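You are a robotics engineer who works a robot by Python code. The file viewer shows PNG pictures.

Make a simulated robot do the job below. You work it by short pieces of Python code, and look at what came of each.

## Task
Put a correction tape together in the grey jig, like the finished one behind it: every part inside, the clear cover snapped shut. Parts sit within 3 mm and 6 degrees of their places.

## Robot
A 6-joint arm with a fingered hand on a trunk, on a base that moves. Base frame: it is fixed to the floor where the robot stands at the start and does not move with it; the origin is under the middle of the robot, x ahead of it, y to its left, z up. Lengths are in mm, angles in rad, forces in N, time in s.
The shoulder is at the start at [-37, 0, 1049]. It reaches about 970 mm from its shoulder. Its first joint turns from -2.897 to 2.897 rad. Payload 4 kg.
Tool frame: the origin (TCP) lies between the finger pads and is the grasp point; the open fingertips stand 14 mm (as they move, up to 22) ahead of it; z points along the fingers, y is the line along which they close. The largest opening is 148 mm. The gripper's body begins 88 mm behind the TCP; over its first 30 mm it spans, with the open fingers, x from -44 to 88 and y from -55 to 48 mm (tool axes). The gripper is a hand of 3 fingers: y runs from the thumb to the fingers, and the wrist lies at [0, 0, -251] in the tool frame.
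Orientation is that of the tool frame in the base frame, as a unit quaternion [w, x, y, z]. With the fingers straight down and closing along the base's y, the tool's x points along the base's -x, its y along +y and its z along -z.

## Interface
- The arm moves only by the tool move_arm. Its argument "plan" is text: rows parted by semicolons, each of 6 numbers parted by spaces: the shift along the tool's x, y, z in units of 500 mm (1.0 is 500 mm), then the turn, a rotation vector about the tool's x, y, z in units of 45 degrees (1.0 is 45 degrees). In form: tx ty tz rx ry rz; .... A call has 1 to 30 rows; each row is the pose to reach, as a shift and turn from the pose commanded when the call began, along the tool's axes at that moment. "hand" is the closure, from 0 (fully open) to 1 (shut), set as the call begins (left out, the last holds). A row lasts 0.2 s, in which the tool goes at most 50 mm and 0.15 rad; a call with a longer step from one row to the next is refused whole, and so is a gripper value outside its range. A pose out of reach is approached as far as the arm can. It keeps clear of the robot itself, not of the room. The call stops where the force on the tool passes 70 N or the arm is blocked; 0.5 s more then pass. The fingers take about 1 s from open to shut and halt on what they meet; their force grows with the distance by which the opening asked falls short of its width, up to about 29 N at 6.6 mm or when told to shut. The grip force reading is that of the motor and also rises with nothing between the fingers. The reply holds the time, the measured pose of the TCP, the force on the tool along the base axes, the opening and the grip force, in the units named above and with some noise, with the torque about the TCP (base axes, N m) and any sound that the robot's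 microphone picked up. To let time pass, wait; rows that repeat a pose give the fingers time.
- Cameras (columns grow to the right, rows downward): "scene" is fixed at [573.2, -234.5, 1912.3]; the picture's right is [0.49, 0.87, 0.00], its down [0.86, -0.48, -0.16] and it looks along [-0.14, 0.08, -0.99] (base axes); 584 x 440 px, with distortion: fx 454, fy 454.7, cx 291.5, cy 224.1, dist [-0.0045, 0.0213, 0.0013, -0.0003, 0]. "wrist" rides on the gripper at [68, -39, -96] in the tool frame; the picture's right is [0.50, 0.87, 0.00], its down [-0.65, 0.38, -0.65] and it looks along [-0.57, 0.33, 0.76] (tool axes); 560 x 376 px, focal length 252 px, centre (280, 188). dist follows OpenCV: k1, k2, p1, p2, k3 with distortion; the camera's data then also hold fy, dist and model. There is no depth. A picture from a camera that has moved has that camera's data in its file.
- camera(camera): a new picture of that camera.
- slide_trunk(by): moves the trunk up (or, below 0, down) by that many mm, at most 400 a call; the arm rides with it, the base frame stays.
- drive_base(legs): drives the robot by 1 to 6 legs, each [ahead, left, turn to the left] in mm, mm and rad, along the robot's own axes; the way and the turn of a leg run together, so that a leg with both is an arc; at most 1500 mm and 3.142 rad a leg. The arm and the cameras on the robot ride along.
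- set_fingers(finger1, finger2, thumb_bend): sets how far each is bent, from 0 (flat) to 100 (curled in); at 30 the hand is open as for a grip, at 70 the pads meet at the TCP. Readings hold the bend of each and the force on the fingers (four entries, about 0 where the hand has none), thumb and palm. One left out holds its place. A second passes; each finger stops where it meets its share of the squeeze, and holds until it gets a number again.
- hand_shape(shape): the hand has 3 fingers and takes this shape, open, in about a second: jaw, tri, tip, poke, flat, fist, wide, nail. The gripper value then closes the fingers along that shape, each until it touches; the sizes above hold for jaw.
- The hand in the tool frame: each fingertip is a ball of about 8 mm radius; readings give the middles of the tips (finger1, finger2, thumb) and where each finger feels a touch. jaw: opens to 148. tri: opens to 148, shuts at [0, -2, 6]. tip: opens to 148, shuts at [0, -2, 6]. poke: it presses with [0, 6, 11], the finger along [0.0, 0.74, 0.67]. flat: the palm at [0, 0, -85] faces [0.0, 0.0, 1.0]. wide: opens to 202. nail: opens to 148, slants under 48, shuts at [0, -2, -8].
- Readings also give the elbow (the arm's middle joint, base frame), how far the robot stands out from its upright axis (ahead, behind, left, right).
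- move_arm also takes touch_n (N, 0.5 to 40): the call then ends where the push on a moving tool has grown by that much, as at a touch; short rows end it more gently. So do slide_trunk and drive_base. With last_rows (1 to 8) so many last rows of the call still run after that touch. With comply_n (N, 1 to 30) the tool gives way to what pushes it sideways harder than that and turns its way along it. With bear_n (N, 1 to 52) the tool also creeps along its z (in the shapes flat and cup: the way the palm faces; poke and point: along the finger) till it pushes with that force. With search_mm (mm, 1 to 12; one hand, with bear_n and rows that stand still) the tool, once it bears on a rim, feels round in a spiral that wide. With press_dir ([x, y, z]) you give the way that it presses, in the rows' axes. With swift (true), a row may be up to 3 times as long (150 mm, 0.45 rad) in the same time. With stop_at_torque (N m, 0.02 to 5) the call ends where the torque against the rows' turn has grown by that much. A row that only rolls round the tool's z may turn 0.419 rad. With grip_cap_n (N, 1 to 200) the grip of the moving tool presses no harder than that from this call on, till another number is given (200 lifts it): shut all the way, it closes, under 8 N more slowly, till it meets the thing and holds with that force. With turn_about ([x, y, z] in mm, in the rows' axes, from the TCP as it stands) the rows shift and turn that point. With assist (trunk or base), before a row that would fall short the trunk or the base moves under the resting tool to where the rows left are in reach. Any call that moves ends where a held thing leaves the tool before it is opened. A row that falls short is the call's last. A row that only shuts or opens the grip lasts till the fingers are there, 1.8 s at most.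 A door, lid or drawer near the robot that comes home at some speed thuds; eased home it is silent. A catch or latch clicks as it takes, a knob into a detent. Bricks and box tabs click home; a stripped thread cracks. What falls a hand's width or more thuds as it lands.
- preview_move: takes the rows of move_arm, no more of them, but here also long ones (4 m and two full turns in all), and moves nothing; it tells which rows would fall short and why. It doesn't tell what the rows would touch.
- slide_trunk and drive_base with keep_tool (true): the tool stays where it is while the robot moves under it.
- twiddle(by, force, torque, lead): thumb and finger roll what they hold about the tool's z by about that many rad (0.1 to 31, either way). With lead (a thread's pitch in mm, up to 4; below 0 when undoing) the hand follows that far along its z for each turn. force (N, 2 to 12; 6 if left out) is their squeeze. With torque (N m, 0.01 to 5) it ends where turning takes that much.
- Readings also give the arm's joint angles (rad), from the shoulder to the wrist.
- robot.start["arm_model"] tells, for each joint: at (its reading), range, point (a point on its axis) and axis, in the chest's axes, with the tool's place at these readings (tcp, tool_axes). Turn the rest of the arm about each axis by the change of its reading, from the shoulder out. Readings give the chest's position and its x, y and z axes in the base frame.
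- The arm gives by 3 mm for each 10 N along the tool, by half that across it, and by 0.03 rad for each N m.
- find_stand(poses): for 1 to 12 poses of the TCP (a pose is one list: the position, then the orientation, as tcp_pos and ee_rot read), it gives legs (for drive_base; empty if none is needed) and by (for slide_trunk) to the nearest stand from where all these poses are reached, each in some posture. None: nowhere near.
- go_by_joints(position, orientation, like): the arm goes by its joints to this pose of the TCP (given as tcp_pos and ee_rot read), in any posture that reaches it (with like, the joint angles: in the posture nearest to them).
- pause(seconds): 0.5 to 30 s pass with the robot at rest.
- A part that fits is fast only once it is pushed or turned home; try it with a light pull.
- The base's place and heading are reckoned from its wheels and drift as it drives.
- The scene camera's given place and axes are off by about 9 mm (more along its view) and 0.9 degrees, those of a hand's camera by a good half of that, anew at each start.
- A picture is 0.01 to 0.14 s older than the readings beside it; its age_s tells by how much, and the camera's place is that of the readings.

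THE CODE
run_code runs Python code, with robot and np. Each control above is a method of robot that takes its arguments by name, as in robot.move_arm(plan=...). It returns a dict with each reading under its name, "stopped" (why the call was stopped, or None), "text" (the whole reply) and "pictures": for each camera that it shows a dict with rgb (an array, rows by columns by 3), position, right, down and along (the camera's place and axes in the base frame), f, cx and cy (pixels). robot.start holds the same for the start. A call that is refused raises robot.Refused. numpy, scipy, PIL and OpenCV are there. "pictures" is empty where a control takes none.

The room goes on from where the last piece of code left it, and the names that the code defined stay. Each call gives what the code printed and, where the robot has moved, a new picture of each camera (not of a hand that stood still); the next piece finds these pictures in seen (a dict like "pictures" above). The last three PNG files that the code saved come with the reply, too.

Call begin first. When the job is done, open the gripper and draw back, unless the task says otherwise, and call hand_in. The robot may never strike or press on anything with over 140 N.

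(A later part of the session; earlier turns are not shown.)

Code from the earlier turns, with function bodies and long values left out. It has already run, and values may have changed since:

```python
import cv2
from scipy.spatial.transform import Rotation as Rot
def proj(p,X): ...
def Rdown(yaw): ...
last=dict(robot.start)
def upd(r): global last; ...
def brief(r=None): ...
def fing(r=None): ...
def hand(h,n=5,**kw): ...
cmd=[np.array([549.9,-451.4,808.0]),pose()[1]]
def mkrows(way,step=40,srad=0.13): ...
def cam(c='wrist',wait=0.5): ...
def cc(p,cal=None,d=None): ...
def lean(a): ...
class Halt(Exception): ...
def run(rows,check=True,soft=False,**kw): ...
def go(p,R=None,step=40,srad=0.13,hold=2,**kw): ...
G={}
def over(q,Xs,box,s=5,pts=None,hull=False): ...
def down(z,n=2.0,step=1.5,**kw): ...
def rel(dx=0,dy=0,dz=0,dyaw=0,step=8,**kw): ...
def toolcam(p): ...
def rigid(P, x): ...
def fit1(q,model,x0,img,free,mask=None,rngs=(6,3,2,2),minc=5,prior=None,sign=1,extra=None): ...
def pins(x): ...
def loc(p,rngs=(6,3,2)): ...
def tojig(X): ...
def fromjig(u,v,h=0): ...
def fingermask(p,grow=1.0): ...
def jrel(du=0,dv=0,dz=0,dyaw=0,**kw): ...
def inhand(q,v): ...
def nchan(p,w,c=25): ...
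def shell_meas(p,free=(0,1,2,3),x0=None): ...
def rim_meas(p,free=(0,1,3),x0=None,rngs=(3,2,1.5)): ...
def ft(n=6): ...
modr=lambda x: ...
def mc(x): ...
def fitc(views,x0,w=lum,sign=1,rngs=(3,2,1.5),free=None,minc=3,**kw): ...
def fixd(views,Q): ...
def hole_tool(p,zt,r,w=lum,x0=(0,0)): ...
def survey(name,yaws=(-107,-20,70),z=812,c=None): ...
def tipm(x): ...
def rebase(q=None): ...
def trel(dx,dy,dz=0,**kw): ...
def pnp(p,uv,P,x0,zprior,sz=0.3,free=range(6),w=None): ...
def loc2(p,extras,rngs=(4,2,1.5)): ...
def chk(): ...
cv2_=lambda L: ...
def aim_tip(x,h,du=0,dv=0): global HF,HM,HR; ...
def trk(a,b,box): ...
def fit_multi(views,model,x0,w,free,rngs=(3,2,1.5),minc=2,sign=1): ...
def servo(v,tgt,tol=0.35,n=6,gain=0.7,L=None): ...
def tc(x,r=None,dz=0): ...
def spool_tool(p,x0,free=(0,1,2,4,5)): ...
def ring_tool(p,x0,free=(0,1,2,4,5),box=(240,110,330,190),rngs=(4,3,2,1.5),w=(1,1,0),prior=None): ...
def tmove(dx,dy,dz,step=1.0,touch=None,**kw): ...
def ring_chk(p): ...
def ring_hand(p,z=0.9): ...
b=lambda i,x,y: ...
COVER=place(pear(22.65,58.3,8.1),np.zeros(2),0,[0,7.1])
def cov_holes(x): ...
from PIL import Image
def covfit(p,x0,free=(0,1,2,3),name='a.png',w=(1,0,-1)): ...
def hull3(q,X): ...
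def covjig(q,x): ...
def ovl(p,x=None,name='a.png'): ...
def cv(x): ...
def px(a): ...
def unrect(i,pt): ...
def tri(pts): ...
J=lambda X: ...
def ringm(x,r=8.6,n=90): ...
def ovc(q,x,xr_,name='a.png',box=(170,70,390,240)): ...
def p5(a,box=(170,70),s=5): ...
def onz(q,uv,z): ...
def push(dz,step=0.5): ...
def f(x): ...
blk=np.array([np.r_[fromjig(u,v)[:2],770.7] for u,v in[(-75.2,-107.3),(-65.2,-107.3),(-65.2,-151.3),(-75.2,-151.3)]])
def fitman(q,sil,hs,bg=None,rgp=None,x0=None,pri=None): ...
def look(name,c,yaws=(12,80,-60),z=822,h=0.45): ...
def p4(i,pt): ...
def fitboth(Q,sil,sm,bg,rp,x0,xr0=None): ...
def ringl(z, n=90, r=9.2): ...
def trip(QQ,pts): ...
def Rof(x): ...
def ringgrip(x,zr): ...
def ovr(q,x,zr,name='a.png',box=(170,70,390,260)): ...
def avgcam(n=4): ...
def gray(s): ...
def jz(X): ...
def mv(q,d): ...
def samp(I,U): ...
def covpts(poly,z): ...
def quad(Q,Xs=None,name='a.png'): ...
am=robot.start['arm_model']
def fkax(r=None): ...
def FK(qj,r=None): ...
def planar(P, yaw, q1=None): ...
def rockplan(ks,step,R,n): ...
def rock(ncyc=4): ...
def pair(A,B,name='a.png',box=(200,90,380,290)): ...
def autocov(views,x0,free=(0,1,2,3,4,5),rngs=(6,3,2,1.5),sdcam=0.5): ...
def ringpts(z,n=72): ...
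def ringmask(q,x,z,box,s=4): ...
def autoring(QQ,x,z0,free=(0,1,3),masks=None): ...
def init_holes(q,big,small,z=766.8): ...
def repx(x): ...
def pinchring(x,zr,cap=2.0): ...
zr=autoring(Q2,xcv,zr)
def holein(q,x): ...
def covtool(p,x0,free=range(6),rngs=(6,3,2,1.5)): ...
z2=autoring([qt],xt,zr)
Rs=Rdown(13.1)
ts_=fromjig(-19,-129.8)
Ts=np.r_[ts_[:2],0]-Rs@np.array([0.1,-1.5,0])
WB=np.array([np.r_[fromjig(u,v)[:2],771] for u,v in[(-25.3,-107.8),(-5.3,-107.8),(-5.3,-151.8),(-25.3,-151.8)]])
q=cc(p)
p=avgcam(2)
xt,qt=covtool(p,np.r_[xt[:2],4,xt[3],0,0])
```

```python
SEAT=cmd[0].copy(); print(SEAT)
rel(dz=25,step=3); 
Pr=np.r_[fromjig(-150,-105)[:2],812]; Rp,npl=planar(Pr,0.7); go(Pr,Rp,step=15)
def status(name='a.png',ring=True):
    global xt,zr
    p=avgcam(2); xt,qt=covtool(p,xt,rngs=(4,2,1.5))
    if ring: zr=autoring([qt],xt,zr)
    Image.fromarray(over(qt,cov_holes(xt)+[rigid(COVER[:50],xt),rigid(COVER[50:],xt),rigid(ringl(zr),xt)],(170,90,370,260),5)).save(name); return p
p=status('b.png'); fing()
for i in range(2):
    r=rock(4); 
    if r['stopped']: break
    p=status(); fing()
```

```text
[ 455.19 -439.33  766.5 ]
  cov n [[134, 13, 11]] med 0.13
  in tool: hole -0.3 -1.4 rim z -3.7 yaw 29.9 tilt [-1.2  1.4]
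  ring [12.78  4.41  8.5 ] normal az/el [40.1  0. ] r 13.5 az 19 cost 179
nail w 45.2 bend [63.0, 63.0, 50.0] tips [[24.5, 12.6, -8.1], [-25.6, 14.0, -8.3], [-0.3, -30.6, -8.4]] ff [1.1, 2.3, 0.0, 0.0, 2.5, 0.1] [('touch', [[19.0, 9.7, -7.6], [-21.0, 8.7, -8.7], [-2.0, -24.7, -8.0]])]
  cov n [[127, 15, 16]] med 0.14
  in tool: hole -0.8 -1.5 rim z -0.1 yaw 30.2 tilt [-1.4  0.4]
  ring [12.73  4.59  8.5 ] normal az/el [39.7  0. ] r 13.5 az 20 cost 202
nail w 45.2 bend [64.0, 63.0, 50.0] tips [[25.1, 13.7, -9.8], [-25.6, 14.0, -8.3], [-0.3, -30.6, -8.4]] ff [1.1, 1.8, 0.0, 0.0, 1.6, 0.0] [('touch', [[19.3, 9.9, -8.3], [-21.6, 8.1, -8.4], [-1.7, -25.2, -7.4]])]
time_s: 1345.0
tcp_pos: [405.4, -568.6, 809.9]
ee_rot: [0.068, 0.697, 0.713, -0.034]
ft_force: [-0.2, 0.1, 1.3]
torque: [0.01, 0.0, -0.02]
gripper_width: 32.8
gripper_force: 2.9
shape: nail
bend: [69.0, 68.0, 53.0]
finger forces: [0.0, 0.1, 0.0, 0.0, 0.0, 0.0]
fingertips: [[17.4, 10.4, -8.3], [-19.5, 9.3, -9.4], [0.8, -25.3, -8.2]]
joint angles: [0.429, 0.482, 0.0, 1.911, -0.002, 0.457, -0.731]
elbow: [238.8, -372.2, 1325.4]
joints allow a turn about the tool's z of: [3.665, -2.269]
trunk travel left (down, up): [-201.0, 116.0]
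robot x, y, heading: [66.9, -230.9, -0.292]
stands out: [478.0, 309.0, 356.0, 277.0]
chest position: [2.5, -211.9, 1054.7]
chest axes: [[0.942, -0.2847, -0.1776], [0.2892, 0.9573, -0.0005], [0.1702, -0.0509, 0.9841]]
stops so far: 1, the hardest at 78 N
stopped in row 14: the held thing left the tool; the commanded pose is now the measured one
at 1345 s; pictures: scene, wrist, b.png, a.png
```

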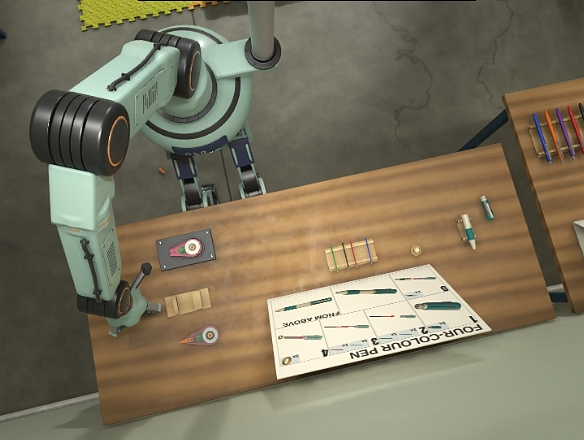

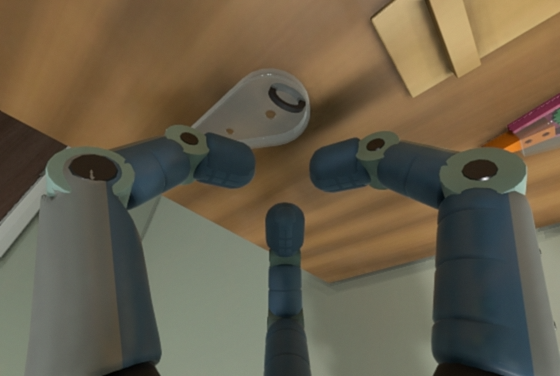

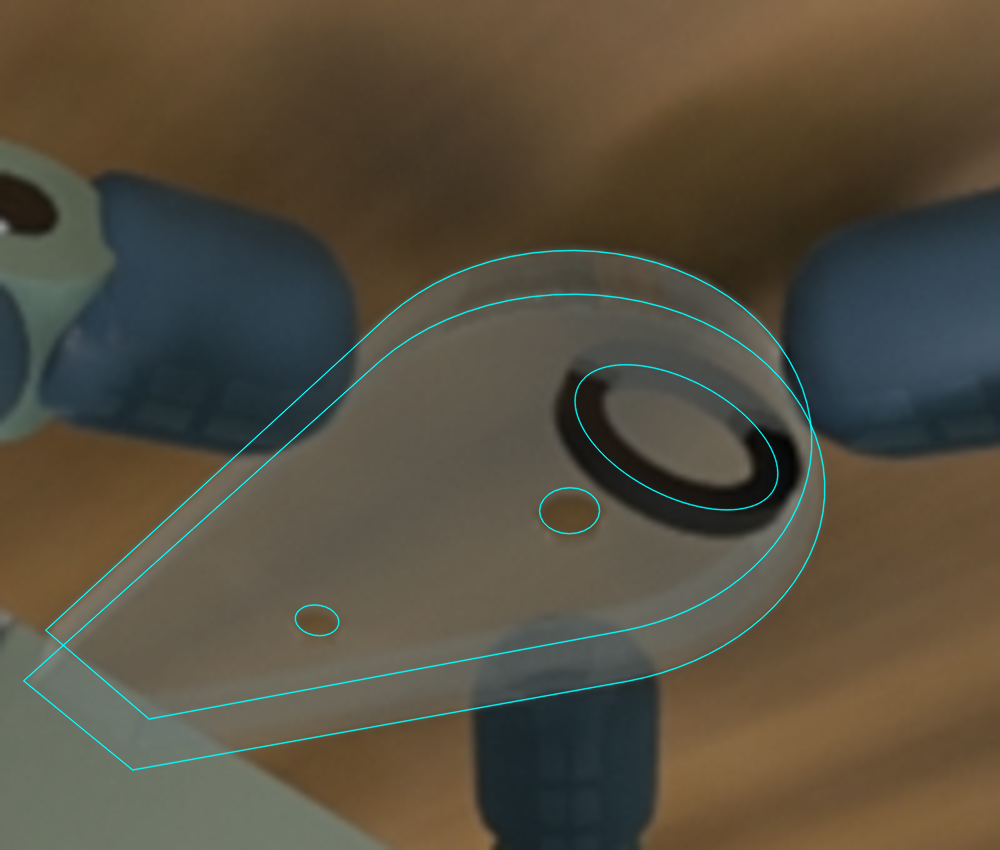

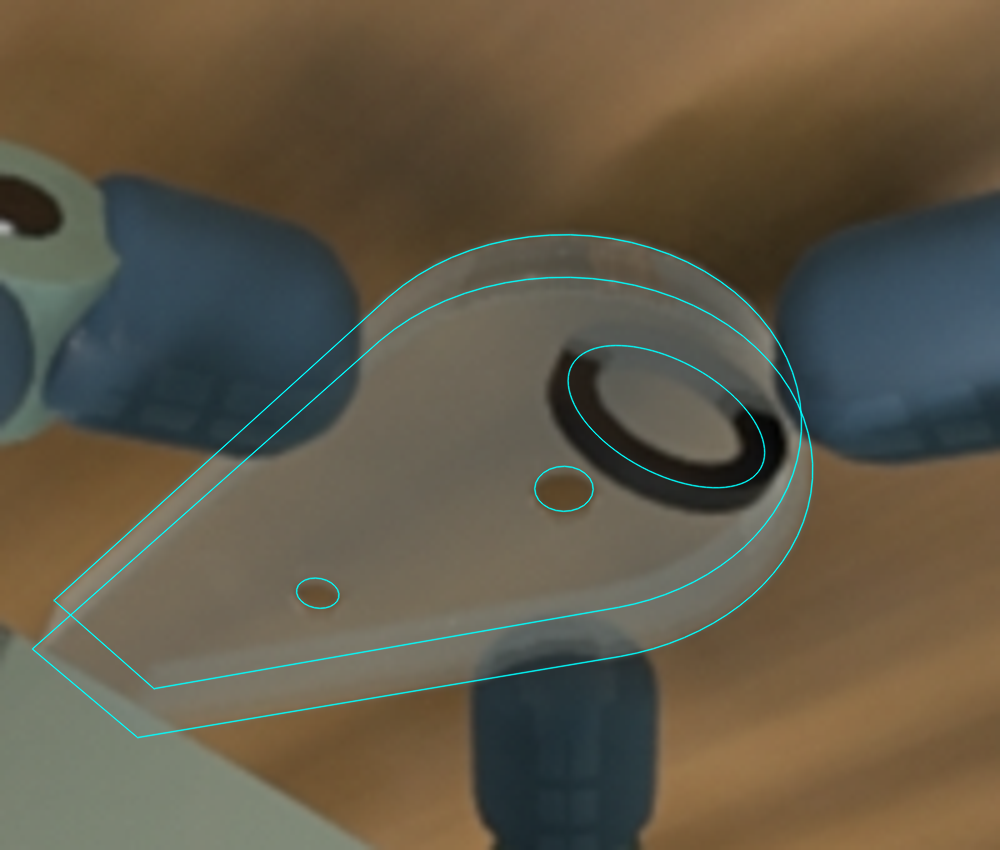

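```python
import time, inspect
print(brief() if callable(brief) else brief)
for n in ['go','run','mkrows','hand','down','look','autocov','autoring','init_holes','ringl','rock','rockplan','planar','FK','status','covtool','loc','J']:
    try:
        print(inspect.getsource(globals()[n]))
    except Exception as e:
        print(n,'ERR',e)
```

```text
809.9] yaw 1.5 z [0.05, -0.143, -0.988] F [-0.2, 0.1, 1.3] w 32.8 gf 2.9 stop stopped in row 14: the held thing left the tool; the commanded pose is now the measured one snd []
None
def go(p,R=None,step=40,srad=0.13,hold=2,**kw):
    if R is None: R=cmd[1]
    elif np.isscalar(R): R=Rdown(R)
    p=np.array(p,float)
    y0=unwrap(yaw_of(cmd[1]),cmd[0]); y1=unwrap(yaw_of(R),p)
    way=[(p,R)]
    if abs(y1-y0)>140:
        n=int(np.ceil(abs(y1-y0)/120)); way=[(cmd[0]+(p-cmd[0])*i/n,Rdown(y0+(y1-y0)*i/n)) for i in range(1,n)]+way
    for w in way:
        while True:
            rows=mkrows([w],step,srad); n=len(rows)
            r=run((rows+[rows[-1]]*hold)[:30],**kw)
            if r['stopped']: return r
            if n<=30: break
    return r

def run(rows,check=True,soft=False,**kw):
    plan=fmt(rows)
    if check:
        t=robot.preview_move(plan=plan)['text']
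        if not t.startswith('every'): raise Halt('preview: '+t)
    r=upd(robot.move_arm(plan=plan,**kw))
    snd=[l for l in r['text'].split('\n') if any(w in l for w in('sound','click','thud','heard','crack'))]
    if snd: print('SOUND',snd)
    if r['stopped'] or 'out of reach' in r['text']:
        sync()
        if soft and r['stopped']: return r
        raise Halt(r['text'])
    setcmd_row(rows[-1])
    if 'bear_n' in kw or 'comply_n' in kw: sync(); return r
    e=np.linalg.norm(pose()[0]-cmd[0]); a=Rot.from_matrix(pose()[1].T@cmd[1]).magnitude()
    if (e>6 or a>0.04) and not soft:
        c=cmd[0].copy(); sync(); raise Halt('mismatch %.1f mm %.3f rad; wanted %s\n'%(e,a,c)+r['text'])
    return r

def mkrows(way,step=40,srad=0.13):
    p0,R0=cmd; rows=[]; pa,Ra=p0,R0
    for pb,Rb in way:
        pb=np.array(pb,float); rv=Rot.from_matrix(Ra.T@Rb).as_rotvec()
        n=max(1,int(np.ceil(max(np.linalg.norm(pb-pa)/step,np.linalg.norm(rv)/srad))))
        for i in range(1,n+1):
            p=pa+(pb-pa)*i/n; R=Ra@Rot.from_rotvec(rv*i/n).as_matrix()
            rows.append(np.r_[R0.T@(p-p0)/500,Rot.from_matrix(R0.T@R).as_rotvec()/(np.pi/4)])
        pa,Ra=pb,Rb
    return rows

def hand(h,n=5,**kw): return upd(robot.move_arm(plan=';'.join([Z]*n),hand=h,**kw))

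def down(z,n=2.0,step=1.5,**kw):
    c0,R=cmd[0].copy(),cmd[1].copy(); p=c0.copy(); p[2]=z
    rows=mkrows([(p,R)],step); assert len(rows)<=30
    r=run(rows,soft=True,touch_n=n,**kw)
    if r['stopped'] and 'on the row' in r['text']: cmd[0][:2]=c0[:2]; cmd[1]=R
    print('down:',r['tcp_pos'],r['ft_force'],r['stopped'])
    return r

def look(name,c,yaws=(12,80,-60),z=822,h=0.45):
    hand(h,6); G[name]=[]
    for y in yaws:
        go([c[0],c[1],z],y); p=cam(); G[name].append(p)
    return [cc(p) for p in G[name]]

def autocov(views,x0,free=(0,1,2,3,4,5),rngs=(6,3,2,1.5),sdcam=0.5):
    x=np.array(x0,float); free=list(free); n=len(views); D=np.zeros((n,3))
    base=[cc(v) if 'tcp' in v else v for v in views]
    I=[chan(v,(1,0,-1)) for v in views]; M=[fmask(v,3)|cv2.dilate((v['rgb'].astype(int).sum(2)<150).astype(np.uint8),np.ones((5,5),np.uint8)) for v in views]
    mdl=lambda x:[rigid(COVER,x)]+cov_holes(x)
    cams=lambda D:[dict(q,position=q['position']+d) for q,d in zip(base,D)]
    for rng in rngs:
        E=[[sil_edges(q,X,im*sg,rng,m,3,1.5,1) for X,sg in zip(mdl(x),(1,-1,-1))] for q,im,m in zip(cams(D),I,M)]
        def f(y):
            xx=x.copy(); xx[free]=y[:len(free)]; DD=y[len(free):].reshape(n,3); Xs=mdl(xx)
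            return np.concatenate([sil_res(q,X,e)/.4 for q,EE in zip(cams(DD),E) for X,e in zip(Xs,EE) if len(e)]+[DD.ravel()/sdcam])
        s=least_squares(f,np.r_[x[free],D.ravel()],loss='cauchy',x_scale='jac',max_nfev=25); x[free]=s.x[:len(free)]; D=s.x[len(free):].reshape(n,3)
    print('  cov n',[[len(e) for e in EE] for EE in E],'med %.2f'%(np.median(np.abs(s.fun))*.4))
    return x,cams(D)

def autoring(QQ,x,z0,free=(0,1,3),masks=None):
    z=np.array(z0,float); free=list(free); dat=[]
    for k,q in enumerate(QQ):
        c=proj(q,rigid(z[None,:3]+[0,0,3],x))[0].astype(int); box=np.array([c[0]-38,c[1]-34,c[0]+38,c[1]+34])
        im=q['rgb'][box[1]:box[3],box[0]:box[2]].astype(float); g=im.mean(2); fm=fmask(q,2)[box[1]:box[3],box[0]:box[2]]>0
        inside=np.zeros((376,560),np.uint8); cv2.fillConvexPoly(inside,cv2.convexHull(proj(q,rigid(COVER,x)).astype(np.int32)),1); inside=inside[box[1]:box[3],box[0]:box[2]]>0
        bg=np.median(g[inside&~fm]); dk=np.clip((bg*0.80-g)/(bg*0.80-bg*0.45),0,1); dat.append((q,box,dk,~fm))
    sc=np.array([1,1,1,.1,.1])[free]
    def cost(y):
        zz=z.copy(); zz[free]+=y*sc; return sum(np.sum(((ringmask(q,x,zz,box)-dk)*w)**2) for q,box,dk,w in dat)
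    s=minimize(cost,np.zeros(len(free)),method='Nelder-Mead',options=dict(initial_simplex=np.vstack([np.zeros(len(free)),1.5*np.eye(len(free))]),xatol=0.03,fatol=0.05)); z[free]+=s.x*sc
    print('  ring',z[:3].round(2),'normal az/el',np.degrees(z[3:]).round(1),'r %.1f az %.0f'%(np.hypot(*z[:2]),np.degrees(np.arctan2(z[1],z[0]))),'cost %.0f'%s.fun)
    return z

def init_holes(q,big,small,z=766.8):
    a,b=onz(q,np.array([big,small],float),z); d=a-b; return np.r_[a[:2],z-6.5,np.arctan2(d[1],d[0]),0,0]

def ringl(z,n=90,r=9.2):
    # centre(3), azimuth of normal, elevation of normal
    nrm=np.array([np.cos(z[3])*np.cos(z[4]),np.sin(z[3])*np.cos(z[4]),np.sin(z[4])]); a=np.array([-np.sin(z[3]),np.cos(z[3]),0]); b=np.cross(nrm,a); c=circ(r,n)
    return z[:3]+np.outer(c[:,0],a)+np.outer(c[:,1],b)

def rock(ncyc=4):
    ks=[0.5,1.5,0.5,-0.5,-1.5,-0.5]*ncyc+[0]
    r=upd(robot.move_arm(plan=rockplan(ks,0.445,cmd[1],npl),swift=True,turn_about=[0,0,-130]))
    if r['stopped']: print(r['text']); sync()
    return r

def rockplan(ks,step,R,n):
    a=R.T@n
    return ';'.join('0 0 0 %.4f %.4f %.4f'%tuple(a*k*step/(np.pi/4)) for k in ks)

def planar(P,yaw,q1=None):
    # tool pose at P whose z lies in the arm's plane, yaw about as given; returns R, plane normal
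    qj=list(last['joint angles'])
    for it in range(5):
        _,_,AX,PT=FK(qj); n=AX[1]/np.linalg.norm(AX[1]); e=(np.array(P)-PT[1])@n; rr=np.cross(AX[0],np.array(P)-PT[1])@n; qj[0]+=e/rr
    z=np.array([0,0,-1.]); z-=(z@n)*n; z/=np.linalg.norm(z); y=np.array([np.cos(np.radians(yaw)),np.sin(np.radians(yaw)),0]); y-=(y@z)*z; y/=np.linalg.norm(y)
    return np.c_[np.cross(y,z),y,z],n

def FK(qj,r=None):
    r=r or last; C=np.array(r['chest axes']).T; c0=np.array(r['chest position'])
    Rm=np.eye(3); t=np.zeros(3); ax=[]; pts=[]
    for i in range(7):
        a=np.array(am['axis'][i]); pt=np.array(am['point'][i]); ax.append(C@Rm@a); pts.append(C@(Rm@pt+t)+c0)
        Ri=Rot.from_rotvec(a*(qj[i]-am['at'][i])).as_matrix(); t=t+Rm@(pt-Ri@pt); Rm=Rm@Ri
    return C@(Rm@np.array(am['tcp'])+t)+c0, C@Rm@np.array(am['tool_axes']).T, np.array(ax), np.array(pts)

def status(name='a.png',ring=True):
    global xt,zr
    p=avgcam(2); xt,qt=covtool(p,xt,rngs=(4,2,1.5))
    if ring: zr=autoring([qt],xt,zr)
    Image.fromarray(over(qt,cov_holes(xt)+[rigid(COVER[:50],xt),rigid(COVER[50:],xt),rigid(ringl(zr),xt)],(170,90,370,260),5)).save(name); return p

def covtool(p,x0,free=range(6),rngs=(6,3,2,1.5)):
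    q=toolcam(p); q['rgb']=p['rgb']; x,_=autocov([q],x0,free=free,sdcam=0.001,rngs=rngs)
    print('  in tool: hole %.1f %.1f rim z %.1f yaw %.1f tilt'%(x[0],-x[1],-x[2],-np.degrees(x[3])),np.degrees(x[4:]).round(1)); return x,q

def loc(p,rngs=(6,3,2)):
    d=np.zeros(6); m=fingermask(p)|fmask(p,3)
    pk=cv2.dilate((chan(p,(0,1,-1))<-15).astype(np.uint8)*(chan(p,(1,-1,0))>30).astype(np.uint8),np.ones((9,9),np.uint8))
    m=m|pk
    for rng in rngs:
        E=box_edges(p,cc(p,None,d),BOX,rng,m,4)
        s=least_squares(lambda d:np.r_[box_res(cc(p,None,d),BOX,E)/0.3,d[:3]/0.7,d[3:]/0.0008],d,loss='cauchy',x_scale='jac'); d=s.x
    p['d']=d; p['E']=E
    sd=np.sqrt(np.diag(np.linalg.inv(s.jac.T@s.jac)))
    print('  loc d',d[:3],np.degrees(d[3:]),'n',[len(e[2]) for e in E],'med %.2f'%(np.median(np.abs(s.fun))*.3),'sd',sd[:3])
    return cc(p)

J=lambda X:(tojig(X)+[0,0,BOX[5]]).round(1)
at 1345 s; pictures: none, as the robot has not moved
```

```python
hand(0.45,6)
p=cmd[0].copy(); p[2]=830
go(p,12)
pw=cam(); Image.fromarray(pw['rgb']).resize((1120,752),Image.LANCZOS).save('a.png')
print(last['text'])
```

```text
time_s: 1349.7
tcp_pos: [405.2, -569.2, 829.5]
ee_rot: [-0.002, 0.632, 0.775, 0.002]
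ft_force: [0.8, -0.7, 0.0]
mean force: [0.17, 0.11, 0.08]
torque: [-0.01, 0.03, -0.03]
gripper_width: 81.2
gripper_force: 0.1
shape: nail
bend: [48.0, 48.0, 48.0]
finger forces: [0.1, 0.1, 0.1, 0.0, 0.0, 0.0]
fingertips: [[42.4, 23.9, 6.5], [-41.9, 24.2, 5.7], [-0.2, -48.9, 6.0]]
joint angles: [0.471, 0.501, 0.0, 1.782, 0.133, 0.705, -1.065]
elbow: [237.3, -382.1, 1321.1]
trunk travel left (down, up): [-201.0, 116.0]
robot x, y, heading: [67.0, -231.0, -0.292]
stands out: [492.0, 309.0, 356.0, 284.0]
chest position: [5.6, -213.5, 1054.2]
chest axes: [[0.9419, -0.2846, -0.1786], [0.2892, 0.9573, 0.0], [0.171, -0.0517, 0.9839]]
stops so far: 1, the hardest at 78 N
at 1350 s; pictures: scene, wrist, a.png
```

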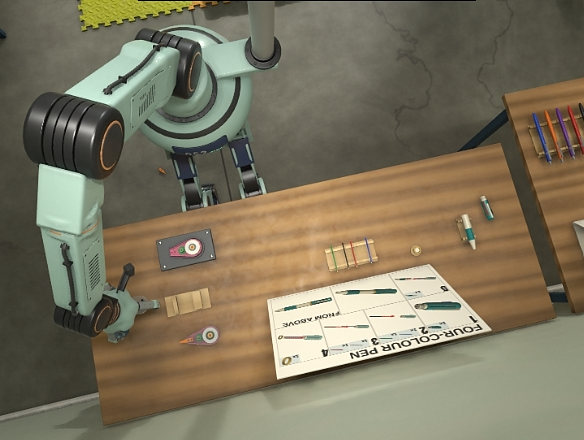

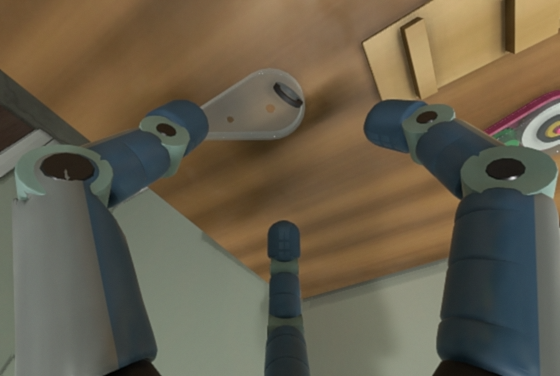

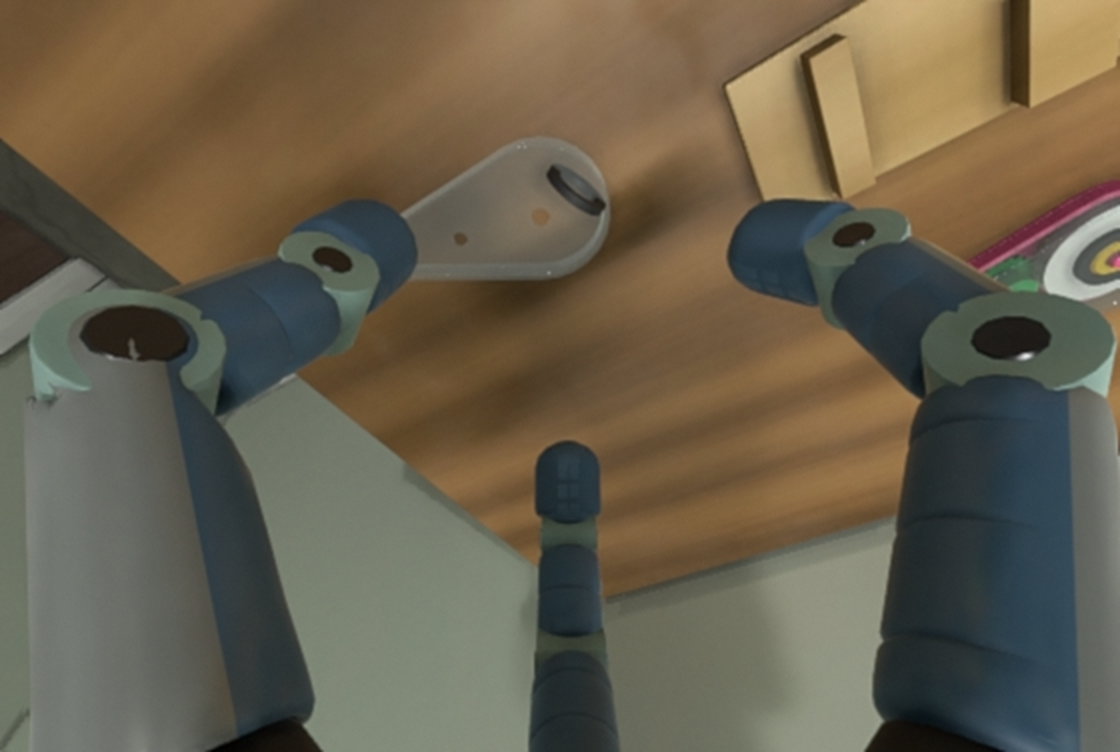

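```python
q=cc(pw)
x0=init_holes(q,(270,108.5),(230,120)); print(x0, np.degrees(x0[3]))
V=look('c9',x0[:2],yaws=(12,70,-40),z=822)
xcv,QQ=autocov(G['c9'],x0); print(xcv[:3].round(2),np.degrees(xcv[3:]).round(1),J(xcv[None,:3]))
zr=autoring(QQ,xcv,zr,free=(0,1,2,3))
print(COVER[:50:3].round(1).tolist()); print(COVER[50:53].round(1))
ims=[]
for q in QQ:
    c=proj(q,rigid(np.array([[-10,0,5.]]),xcv))[0].astype(int)
    ims.append(over(q,cov_holes(xcv)+[rigid(ringl(zr),xcv)],(c[0]-80,c[1]-60,c[0]+80,c[1]+60),4))
Image.fromarray(np.hstack(ims)).save('a.png')
```

```text
[ 392.97 -568.71  760.3     1.02    0.      0.  ] 58.45595335586652
  cov n [[164, 17, 13], [199, 17, 15], [193, 17, 12]] med 0.15
[ 393.17 -569.08  760.35] [57.4  0.1  0.2] [[-160.  -108.6  760.3]]
  ring [13.38  6.29  7.97] normal az/el [40.2  0. ] r 14.8 az 25 cost 232
[[-5.5, -22.0, 0.0], [-0.3, -22.6, 0.0], [4.9, -22.1, 0.0], [9.9, -20.4, 0.0], [14.3, -17.6, 0.0], [17.9, -13.8, 0.0], [20.6, -9.3, 0.0], [22.2, -4.3, 0.0], [22.6, 0.9, 0.0], [21.8, 6.0, 0.0], [19.9, 10.9, 0.0], [16.8, 15.2, 0.0], [12.9, 18.6, 0.0], [8.3, 21.1, 0.0], [3.2, 22.4, 0.0], [-2.0, 22.6, 0.0], [-58.3, 8.1, 0.0]]
[[ -5.5 -22.    7.1]
 [ -3.8 -22.3   7.1]
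 [ -2.  -22.6   7.1]]
at 1359 s; pictures: scene, wrist, a.png
```

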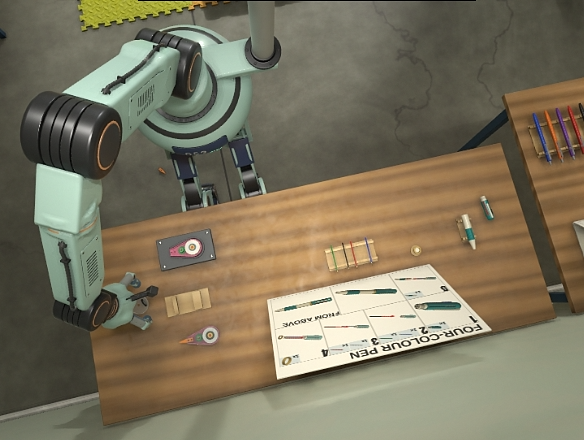

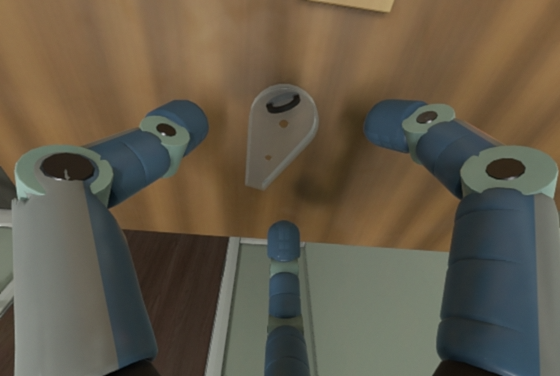

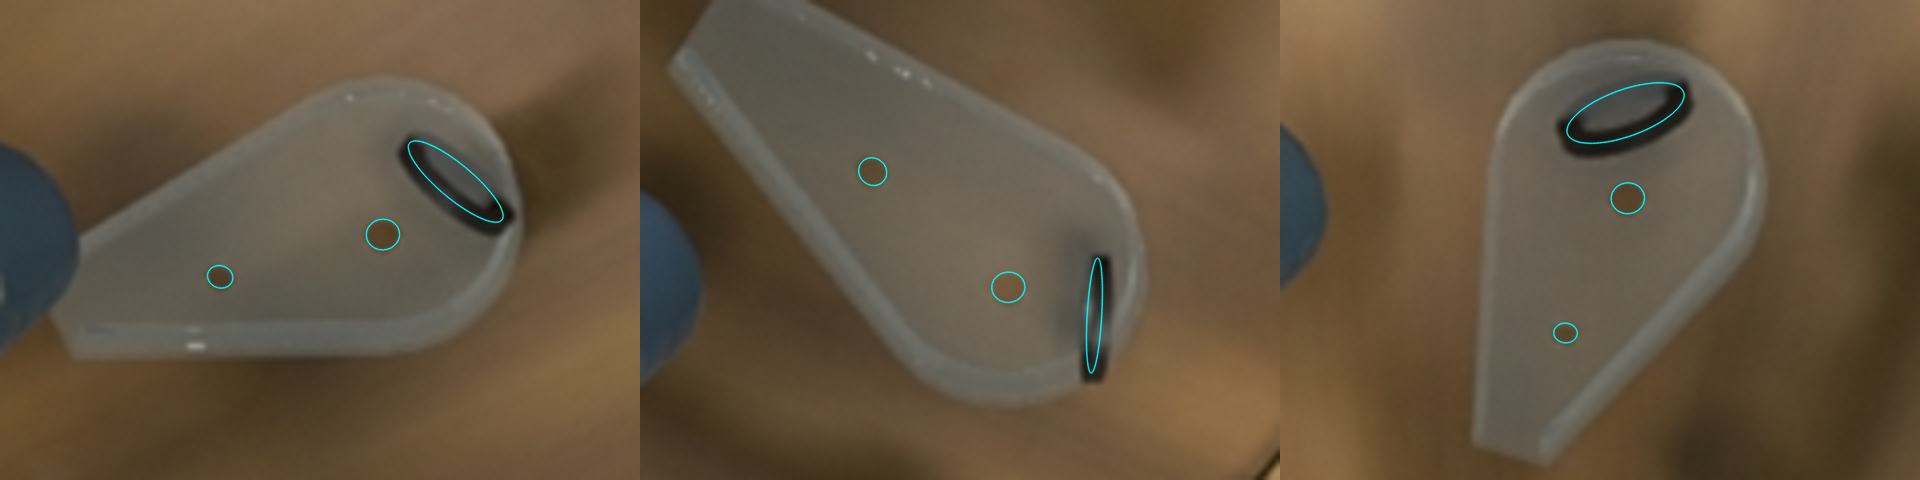

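```python
zr[2]=10.3; zr=autoring(QQ,xcv,zr,free=(0,1,3))
upd(robot.hand_shape(shape='tip')); 
Pp=rigid(np.array([[-22,0,7.1]]),xcv)[0]
go([Pp[0],Pp[1],815],57-90)
r=hand(1.0,10,grip_cap_n=10); print(r['fingertips'])
go([Pp[0],Pp[1],788],57-90)
down(776,3,0.6)
def mf(t=1.0):
    r=upd(robot.pause(seconds=t)); return np.array(r['mean force'])
print(mf())
p=cmd[0].copy(); p[2]-=2.5; run(mkrows([(p,cmd[1])],0.6),soft=True); print(mf(),last['tcp_pos'])
p[0]+=1.3; run(mkrows([(p,cmd[1])],0.7),soft=True)
for i in range(8): print(mf(2.0),last['tcp_pos'],last['time_s'])
```

```text
ring [13.78  6.69 10.3 ] normal az/el [41.2  0. ] r 15.3 az 26 cost 263
[[6.9, 3.6, 7.2], [-7.3, 2.4, 6.5], [0.3, -37.6, 6.8]]
down: [381.3, -589.0, 785.5] [0.5, -0.5, 1.6] stopped in row 11: the force on the tool changed by as much as was asked; the commanded pose now lies on the row's line, as far along as the tool got
[-0.2   0.12  0.67]
[-0.21  0.12  7.36] [381.6, -589.1, 785.1]
[-1.24 -0.15  7.  ] [383.2, -588.8, 783.8] 1377.9
[-1.23 -0.45  6.78] [383.2, -588.8, 783.8] 1379.9
[-1.09  0.04  6.78] [383.2, -588.8, 783.8] 1381.9
[-1.11 -0.24  6.87] [383.2, -588.8, 783.8] 1383.9
[-1.18 -0.1   6.87] [383.2, -588.8, 783.8] 1385.9
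[-1.14 -0.1   7.01] [383.2, -588.8, 783.8] 1387.9
[-0.97 -0.37  6.89] [383.2, -588.8, 783.8] 1389.9
[-0.98 -0.19  6.81] [383.2, -588.8, 783.8] 1391.9
at 1392 s; pictures: scene, wrist
```

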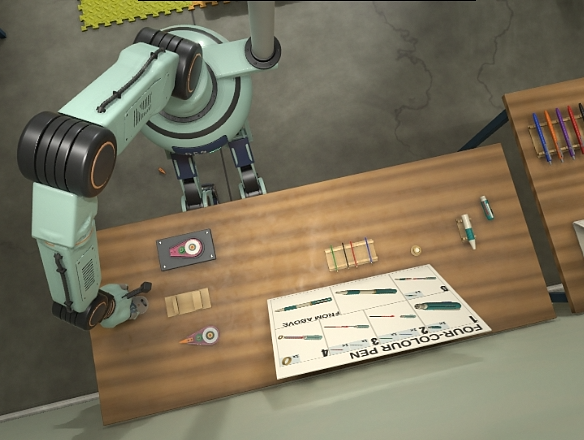

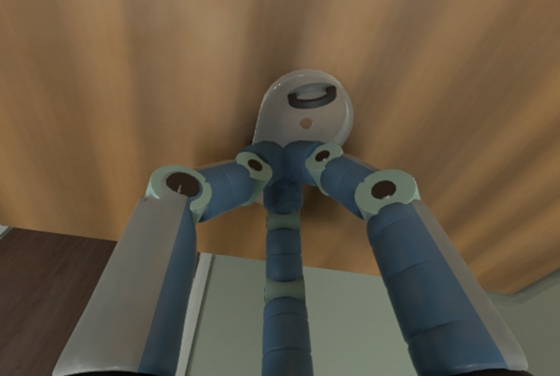

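```python
p=cmd[0].copy(); p[2]-=2.5; run(mkrows([(p,cmd[1])],0.6),soft=True); print(mf(),last['tcp_pos'])
for k in range(3):
    p[0]+=1.3; run(mkrows([(p,cmd[1])],0.7),soft=True); print(mf(),last['tcp_pos'],last['fingertips'])
for i in range(10): print(mf(5.0),last['tcp_pos'],last['time_s'])
```

```text
[-0.76  0.45  9.86] [383.3, -588.8, 783.7]
[-1.67  1.21 10.23] [382.6, -590.3, 784.6] [[4.5, 2.7, 6.7], [-5.1, 1.8, 6.0], [1.0, -7.8, 5.6]]
[-2.07 -0.04 10.83] [385.2, -589.3, 784.0] [[4.5, 2.7, 6.7], [-5.1, 1.8, 6.0], [1.0, -7.8, 5.6]]
[-1.88  0.43 11.7 ] [385.9, -589.8, 785.6] [[4.5, 2.7, 6.7], [-5.1, 1.8, 6.0], [0.4, -8.7, 6.0]]
[-0.65  0.29 12.54] [386.0, -589.9, 785.8] 1403.9
[-0.56  0.03 12.7 ] [386.0, -589.9, 785.8] 1408.9
[-0.35  0.03 12.63] [386.0, -589.9, 785.8] 1413.9
[-0.35  0.04 12.66] [386.0, -589.9, 785.8] 1418.9
[-0.45  0.11 12.62] [386.0, -589.9, 785.8] 1423.9
[-0.59  0.03 12.61] [386.0, -589.9, 785.8] 1428.9
[-0.49  0.07 12.64] [386.0, -589.9, 785.8] 1433.9
[-0.53  0.03 12.77] [386.0, -589.9, 785.8] 1438.9
[-0.52  0.4  12.56] [386.1, -589.8, 785.7] 1443.9
[-0.26  0.29 12.61] [386.3, -589.0, 784.1] 1448.9
at 1449 s; pictures: scene, wrist
```

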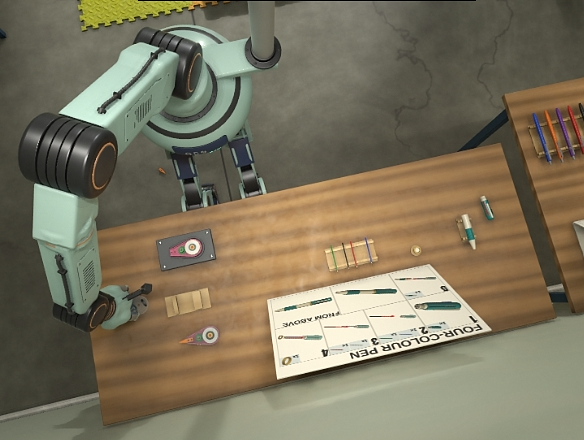

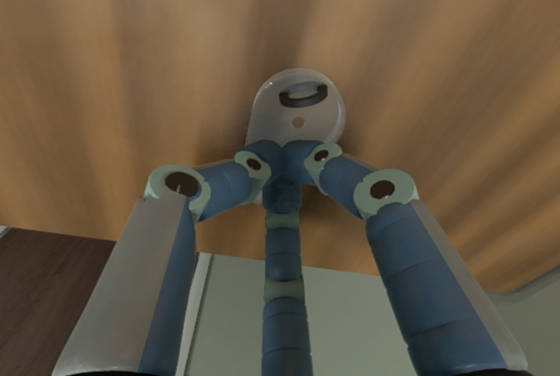

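```python
p=cmd[0].copy(); p[2]=822; go(p)
V=look('c9',xcv[:2],yaws=(-33,-80,-123),z=822)
xcv,QQ=autocov(G['c9'],xcv); print(xcv[:3].round(2),np.degrees(xcv[3:]).round(1))
zr=autoring(QQ,xcv,zr,free=(0,1,3)); zr0=zr.copy()
ya=np.degrees(xcv[3])-180
Rt=Rdown(ya)@Rot.from_euler('x',6,degrees=True).as_matrix(); print(Rt[:,1],Rt[:,2])
print(last['joint angles'])
```

```text
cov n [[196, 17, 12], [158, 17, 8], [159, 17, 13]] med 0.16
[ 393.92 -568.77  760.12] [57.8  0.   0.2]
  ring [13.85  6.4  10.3 ] normal az/el [38.9  0. ] r 15.3 az 25 cost 350
[-0.53 -0.84 -0.1 ] [ 0.06  0.09 -0.99]
[0.489, 0.504, 0.0, 1.817, 0.143, 0.667, 1.262]
at 1458 s; pictures: scene, wrist
```

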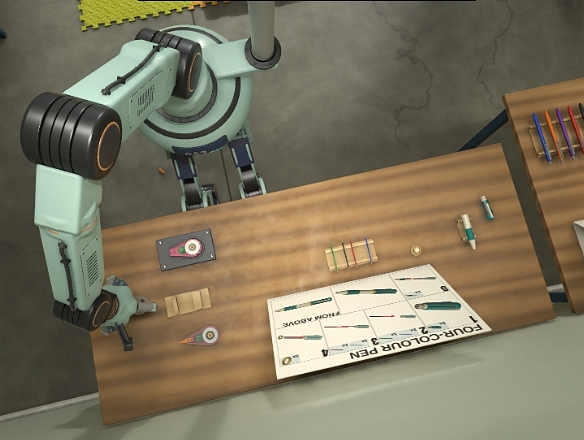

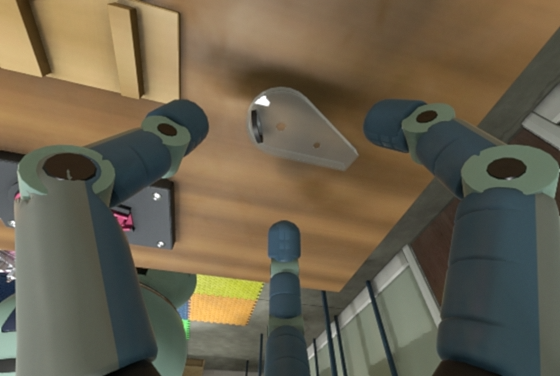

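```python
Pp=rigid(np.array([[-1.5,0,0]]),xcv)[0]
r=hand(0.6,6); print(r['fingertips'])
go([Pp[0],Pp[1],795],Rt); go([Pp[0],Pp[1],786],Rt)
down(772,2.0,0.6)
r=hand(1.0,14,grip_cap_n=5); print(r['fingertips'],r['finger forces'],r['ft_force'])
pw=avgcam(2); Image.fromarray(pw['rgb'][80:290,140:420]).resize((1120,840),Image.LANCZOS).save('a.png')
```

```text
[[32.6, 19.1, 6.0], [-33.8, 18.3, 5.4], [0.0, -36.2, 6.3]]
down: [393.0, -570.4, 776.6] [0.0, -0.4, 0.6] stopped in row 15: the force on the tool changed by as much as was asked; the commanded pose now lies on the row's line, as far along as the tool got
[[23.1, 12.7, 5.5], [-24.9, 12.3, 4.9], [0.0, -24.1, 6.3]] [4.4, 5.2, 0.0, 0.0, 3.8, 0.0] [1.6, 1.1, 6.6]
at 1469 s; pictures: scene, wrist, a.png
```

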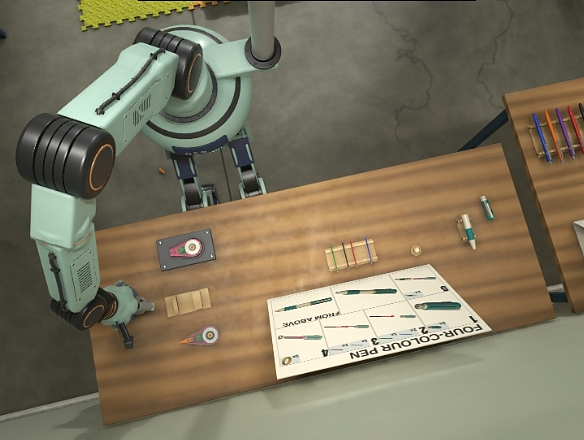

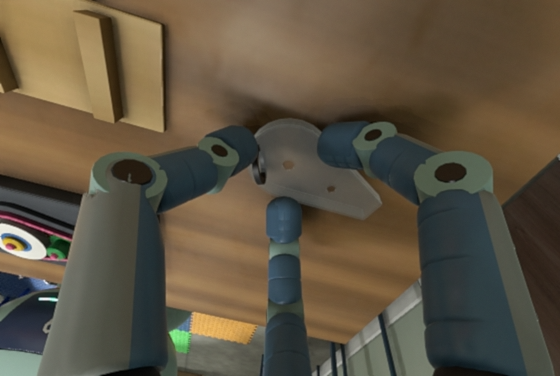

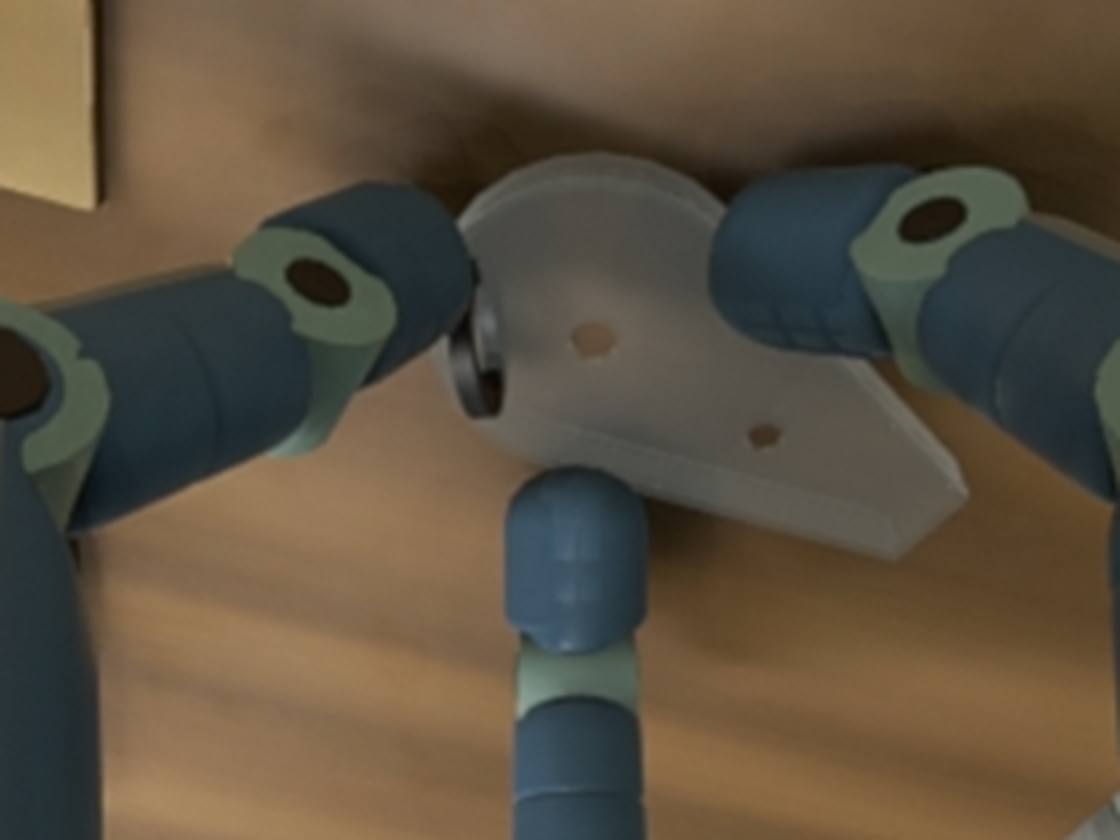

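```python
p0=pw
for i in range(6):
    r=upd(robot.pause(seconds=10)); print(r['fingertips'],r['finger forces'],r['mean force'])
pw=avgcam(2)
Image.fromarray(np.hstack([cv2.resize(x['rgb'][110:230,220:390],None,fx=5,fy=5,interpolation=cv2.INTER_CUBIC) for x in (p0,pw)])).save('a.png')
```

```text
[[23.3, 12.4, 4.9], [-24.9, 12.3, 4.9], [0.0, -24.1, 6.3]] [5.3, 5.5, 0.1, 0.0, 4.8, 0.0] [0.53, 0.82, 6.16]
[[23.3, 12.4, 4.9], [-24.9, 12.3, 4.9], [0.0, -24.1, 6.3]] [4.9, 6.2, 0.0, 0.0, 5.1, 0.0] [0.57, 0.95, 6.28]
[[23.2, 12.9, 4.6], [-24.9, 12.3, 4.9], [0.0, -24.1, 6.3]] [4.9, 6.6, 0.0, 0.0, 4.7, 0.0] [0.59, 1.0, 6.49]
[[23.2, 12.9, 4.6], [-24.9, 12.3, 4.9], [0.0, -24.1, 6.3]] [4.9, 6.7, 0.1, 0.0, 4.8, 0.0] [0.91, 0.89, 6.64]
[[23.8, 12.2, 5.3], [-24.9, 12.3, 4.9], [0.1, -23.8, 5.1]] [5.2, 5.8, 0.0, 0.0, 4.7, 0.1] [0.81, 0.86, 6.09]
[[23.8, 12.2, 5.3], [-24.9, 12.3, 4.9], [0.1, -23.8, 5.1]] [5.2, 5.7, 0.1, 0.0, 4.7, 0.1] [0.73, 0.8, 6.11]
at 1534 s; pictures: scene, wrist, a.png
```

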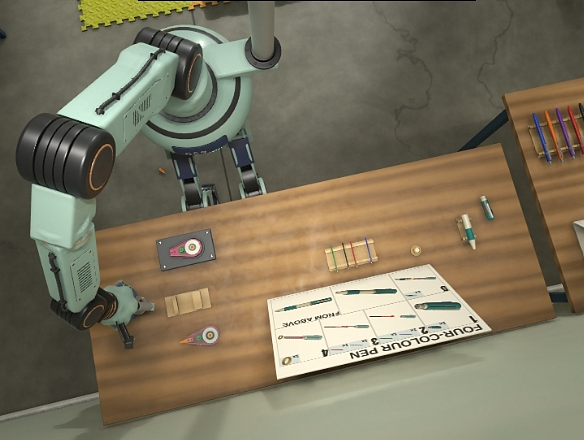

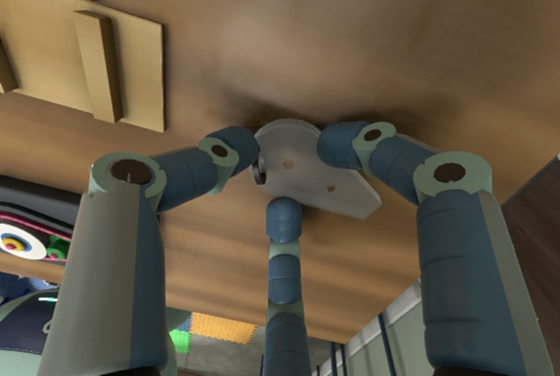

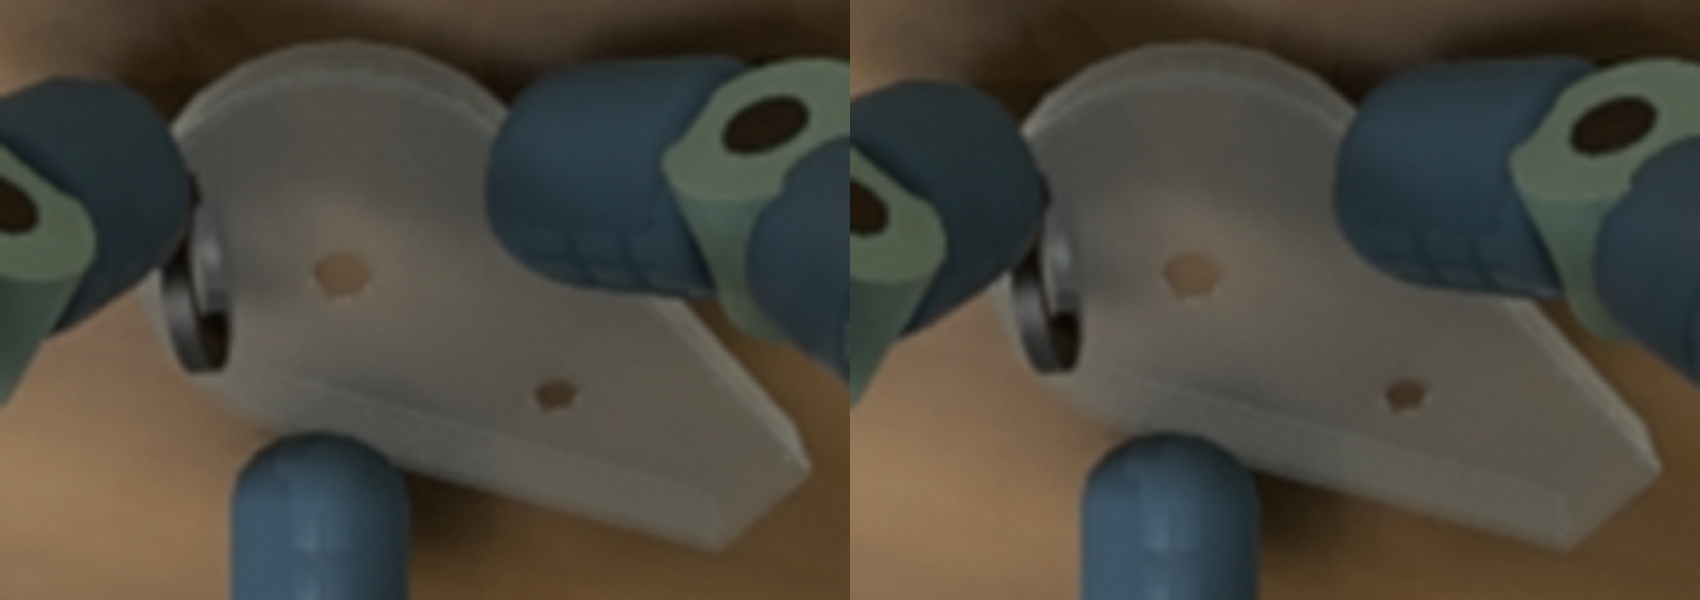

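```python
hand(0.6,8); p=cmd[0].copy(); p[2]=830; go(p); go(p,-33)
ps=robot.camera(camera='scene')['pictures']['scene']; print({k:v for k,v in ps.items() if k!='rgb'})
T=onz(ps,np.array([[162,171.]]),3); print('tip',T)
for uv in [(186,212),(200,207),(258,197),(85,235),(104,426),(499,144),(300,188)]: print(uv,onz(ps,np.array([uv],float),760).round(0),onz(ps,np.array([uv],float),0).round(0))
Image.fromarray(cv2.resize(ps['rgb'][100:260,110:310],None,fx=5,fy=5,interpolation=cv2.INTER_CUBIC)).save('a.png')
print(am)
```

```text
{'position': array([ 573.2, -234.5, 1912.3]), 'right': array([0.49, 0.87, 0.  ]), 'down': array([ 0.86, -0.48, -0.16]), 'along': array([-0.14,  0.08, -0.99]), 'f': 454.0, 'cx': 291.5, 'cy': 224.1, 'fy': 454.7, 'dist': array([-0.  ,  0.02,  0.  , -0.  ,  0.  ]), 'model': 'radial', 'age_s': 0.049}
tip [[-170.02 -463.5     3.  ]]
(186, 212) [[ 253. -368.  760.]] [[  41. -455.    0.]]
(200, 207) [[ 259. -330.  760.]] [[  51. -393.    0.]]
(258, 197) [[ 308. -186.  760.]] [[ 134. -155.    0.]]
(85, 235) [[ 180. -621.  760.]] [[ -79. -875.    0.]]
(104, 426) [[ 622. -777.  760.]] [[  654. -1135.     0.]]
(499, 144) [[493. 439. 760.]] [[440. 883.   0.]]
(300, 188) [[341. -79. 760.]] [[187.  23.   0.]]
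{'at': [1.36816, 0.16947, 0.0, 1.6715, 0.18535, 1.26885, -2.99167], 'range': [[-2.86234, 2.86234], [-1.46608, 2.05949], [0.0, 0.0], [0.03491, 2.56563], [-2.86234, 2.86234], [-2.00713, 2.00713], [-3.00197, 3.00197]], 'point': [[30.0, 0.0, -167.5], [30.0, 0.0, 0.0], [33.8, -18.6, 110.7], [50.3, -98.6, 362.6], [73.8, -212.9, 369.8], [119.3, -434.8, 307.1], [131.9, -434.8, 238.2]], 'axis': [[0.0, 0.0, -1.0], [0.9795, 0.2013, 0.0], [0.0, 0.0, 0.0], [0.9795, 0.2013, 0.0], [0.194, -0.944, -0.2668], [0.9727, 0.1497, 0.1776], [0.1796, 0.0, -0.9837]], 'slides': [False, False, False, False, False, False, False], 'tcp': [164.4, -434.8, 60.5], 'tool_axes': [[-0.9837, -0.0003, -0.1796], [-0.0003, 1.0, -0.0001], [0.1796, 0.0, -0.9837]]}
at 1543 s; pictures: scene, wrist, a.png
```

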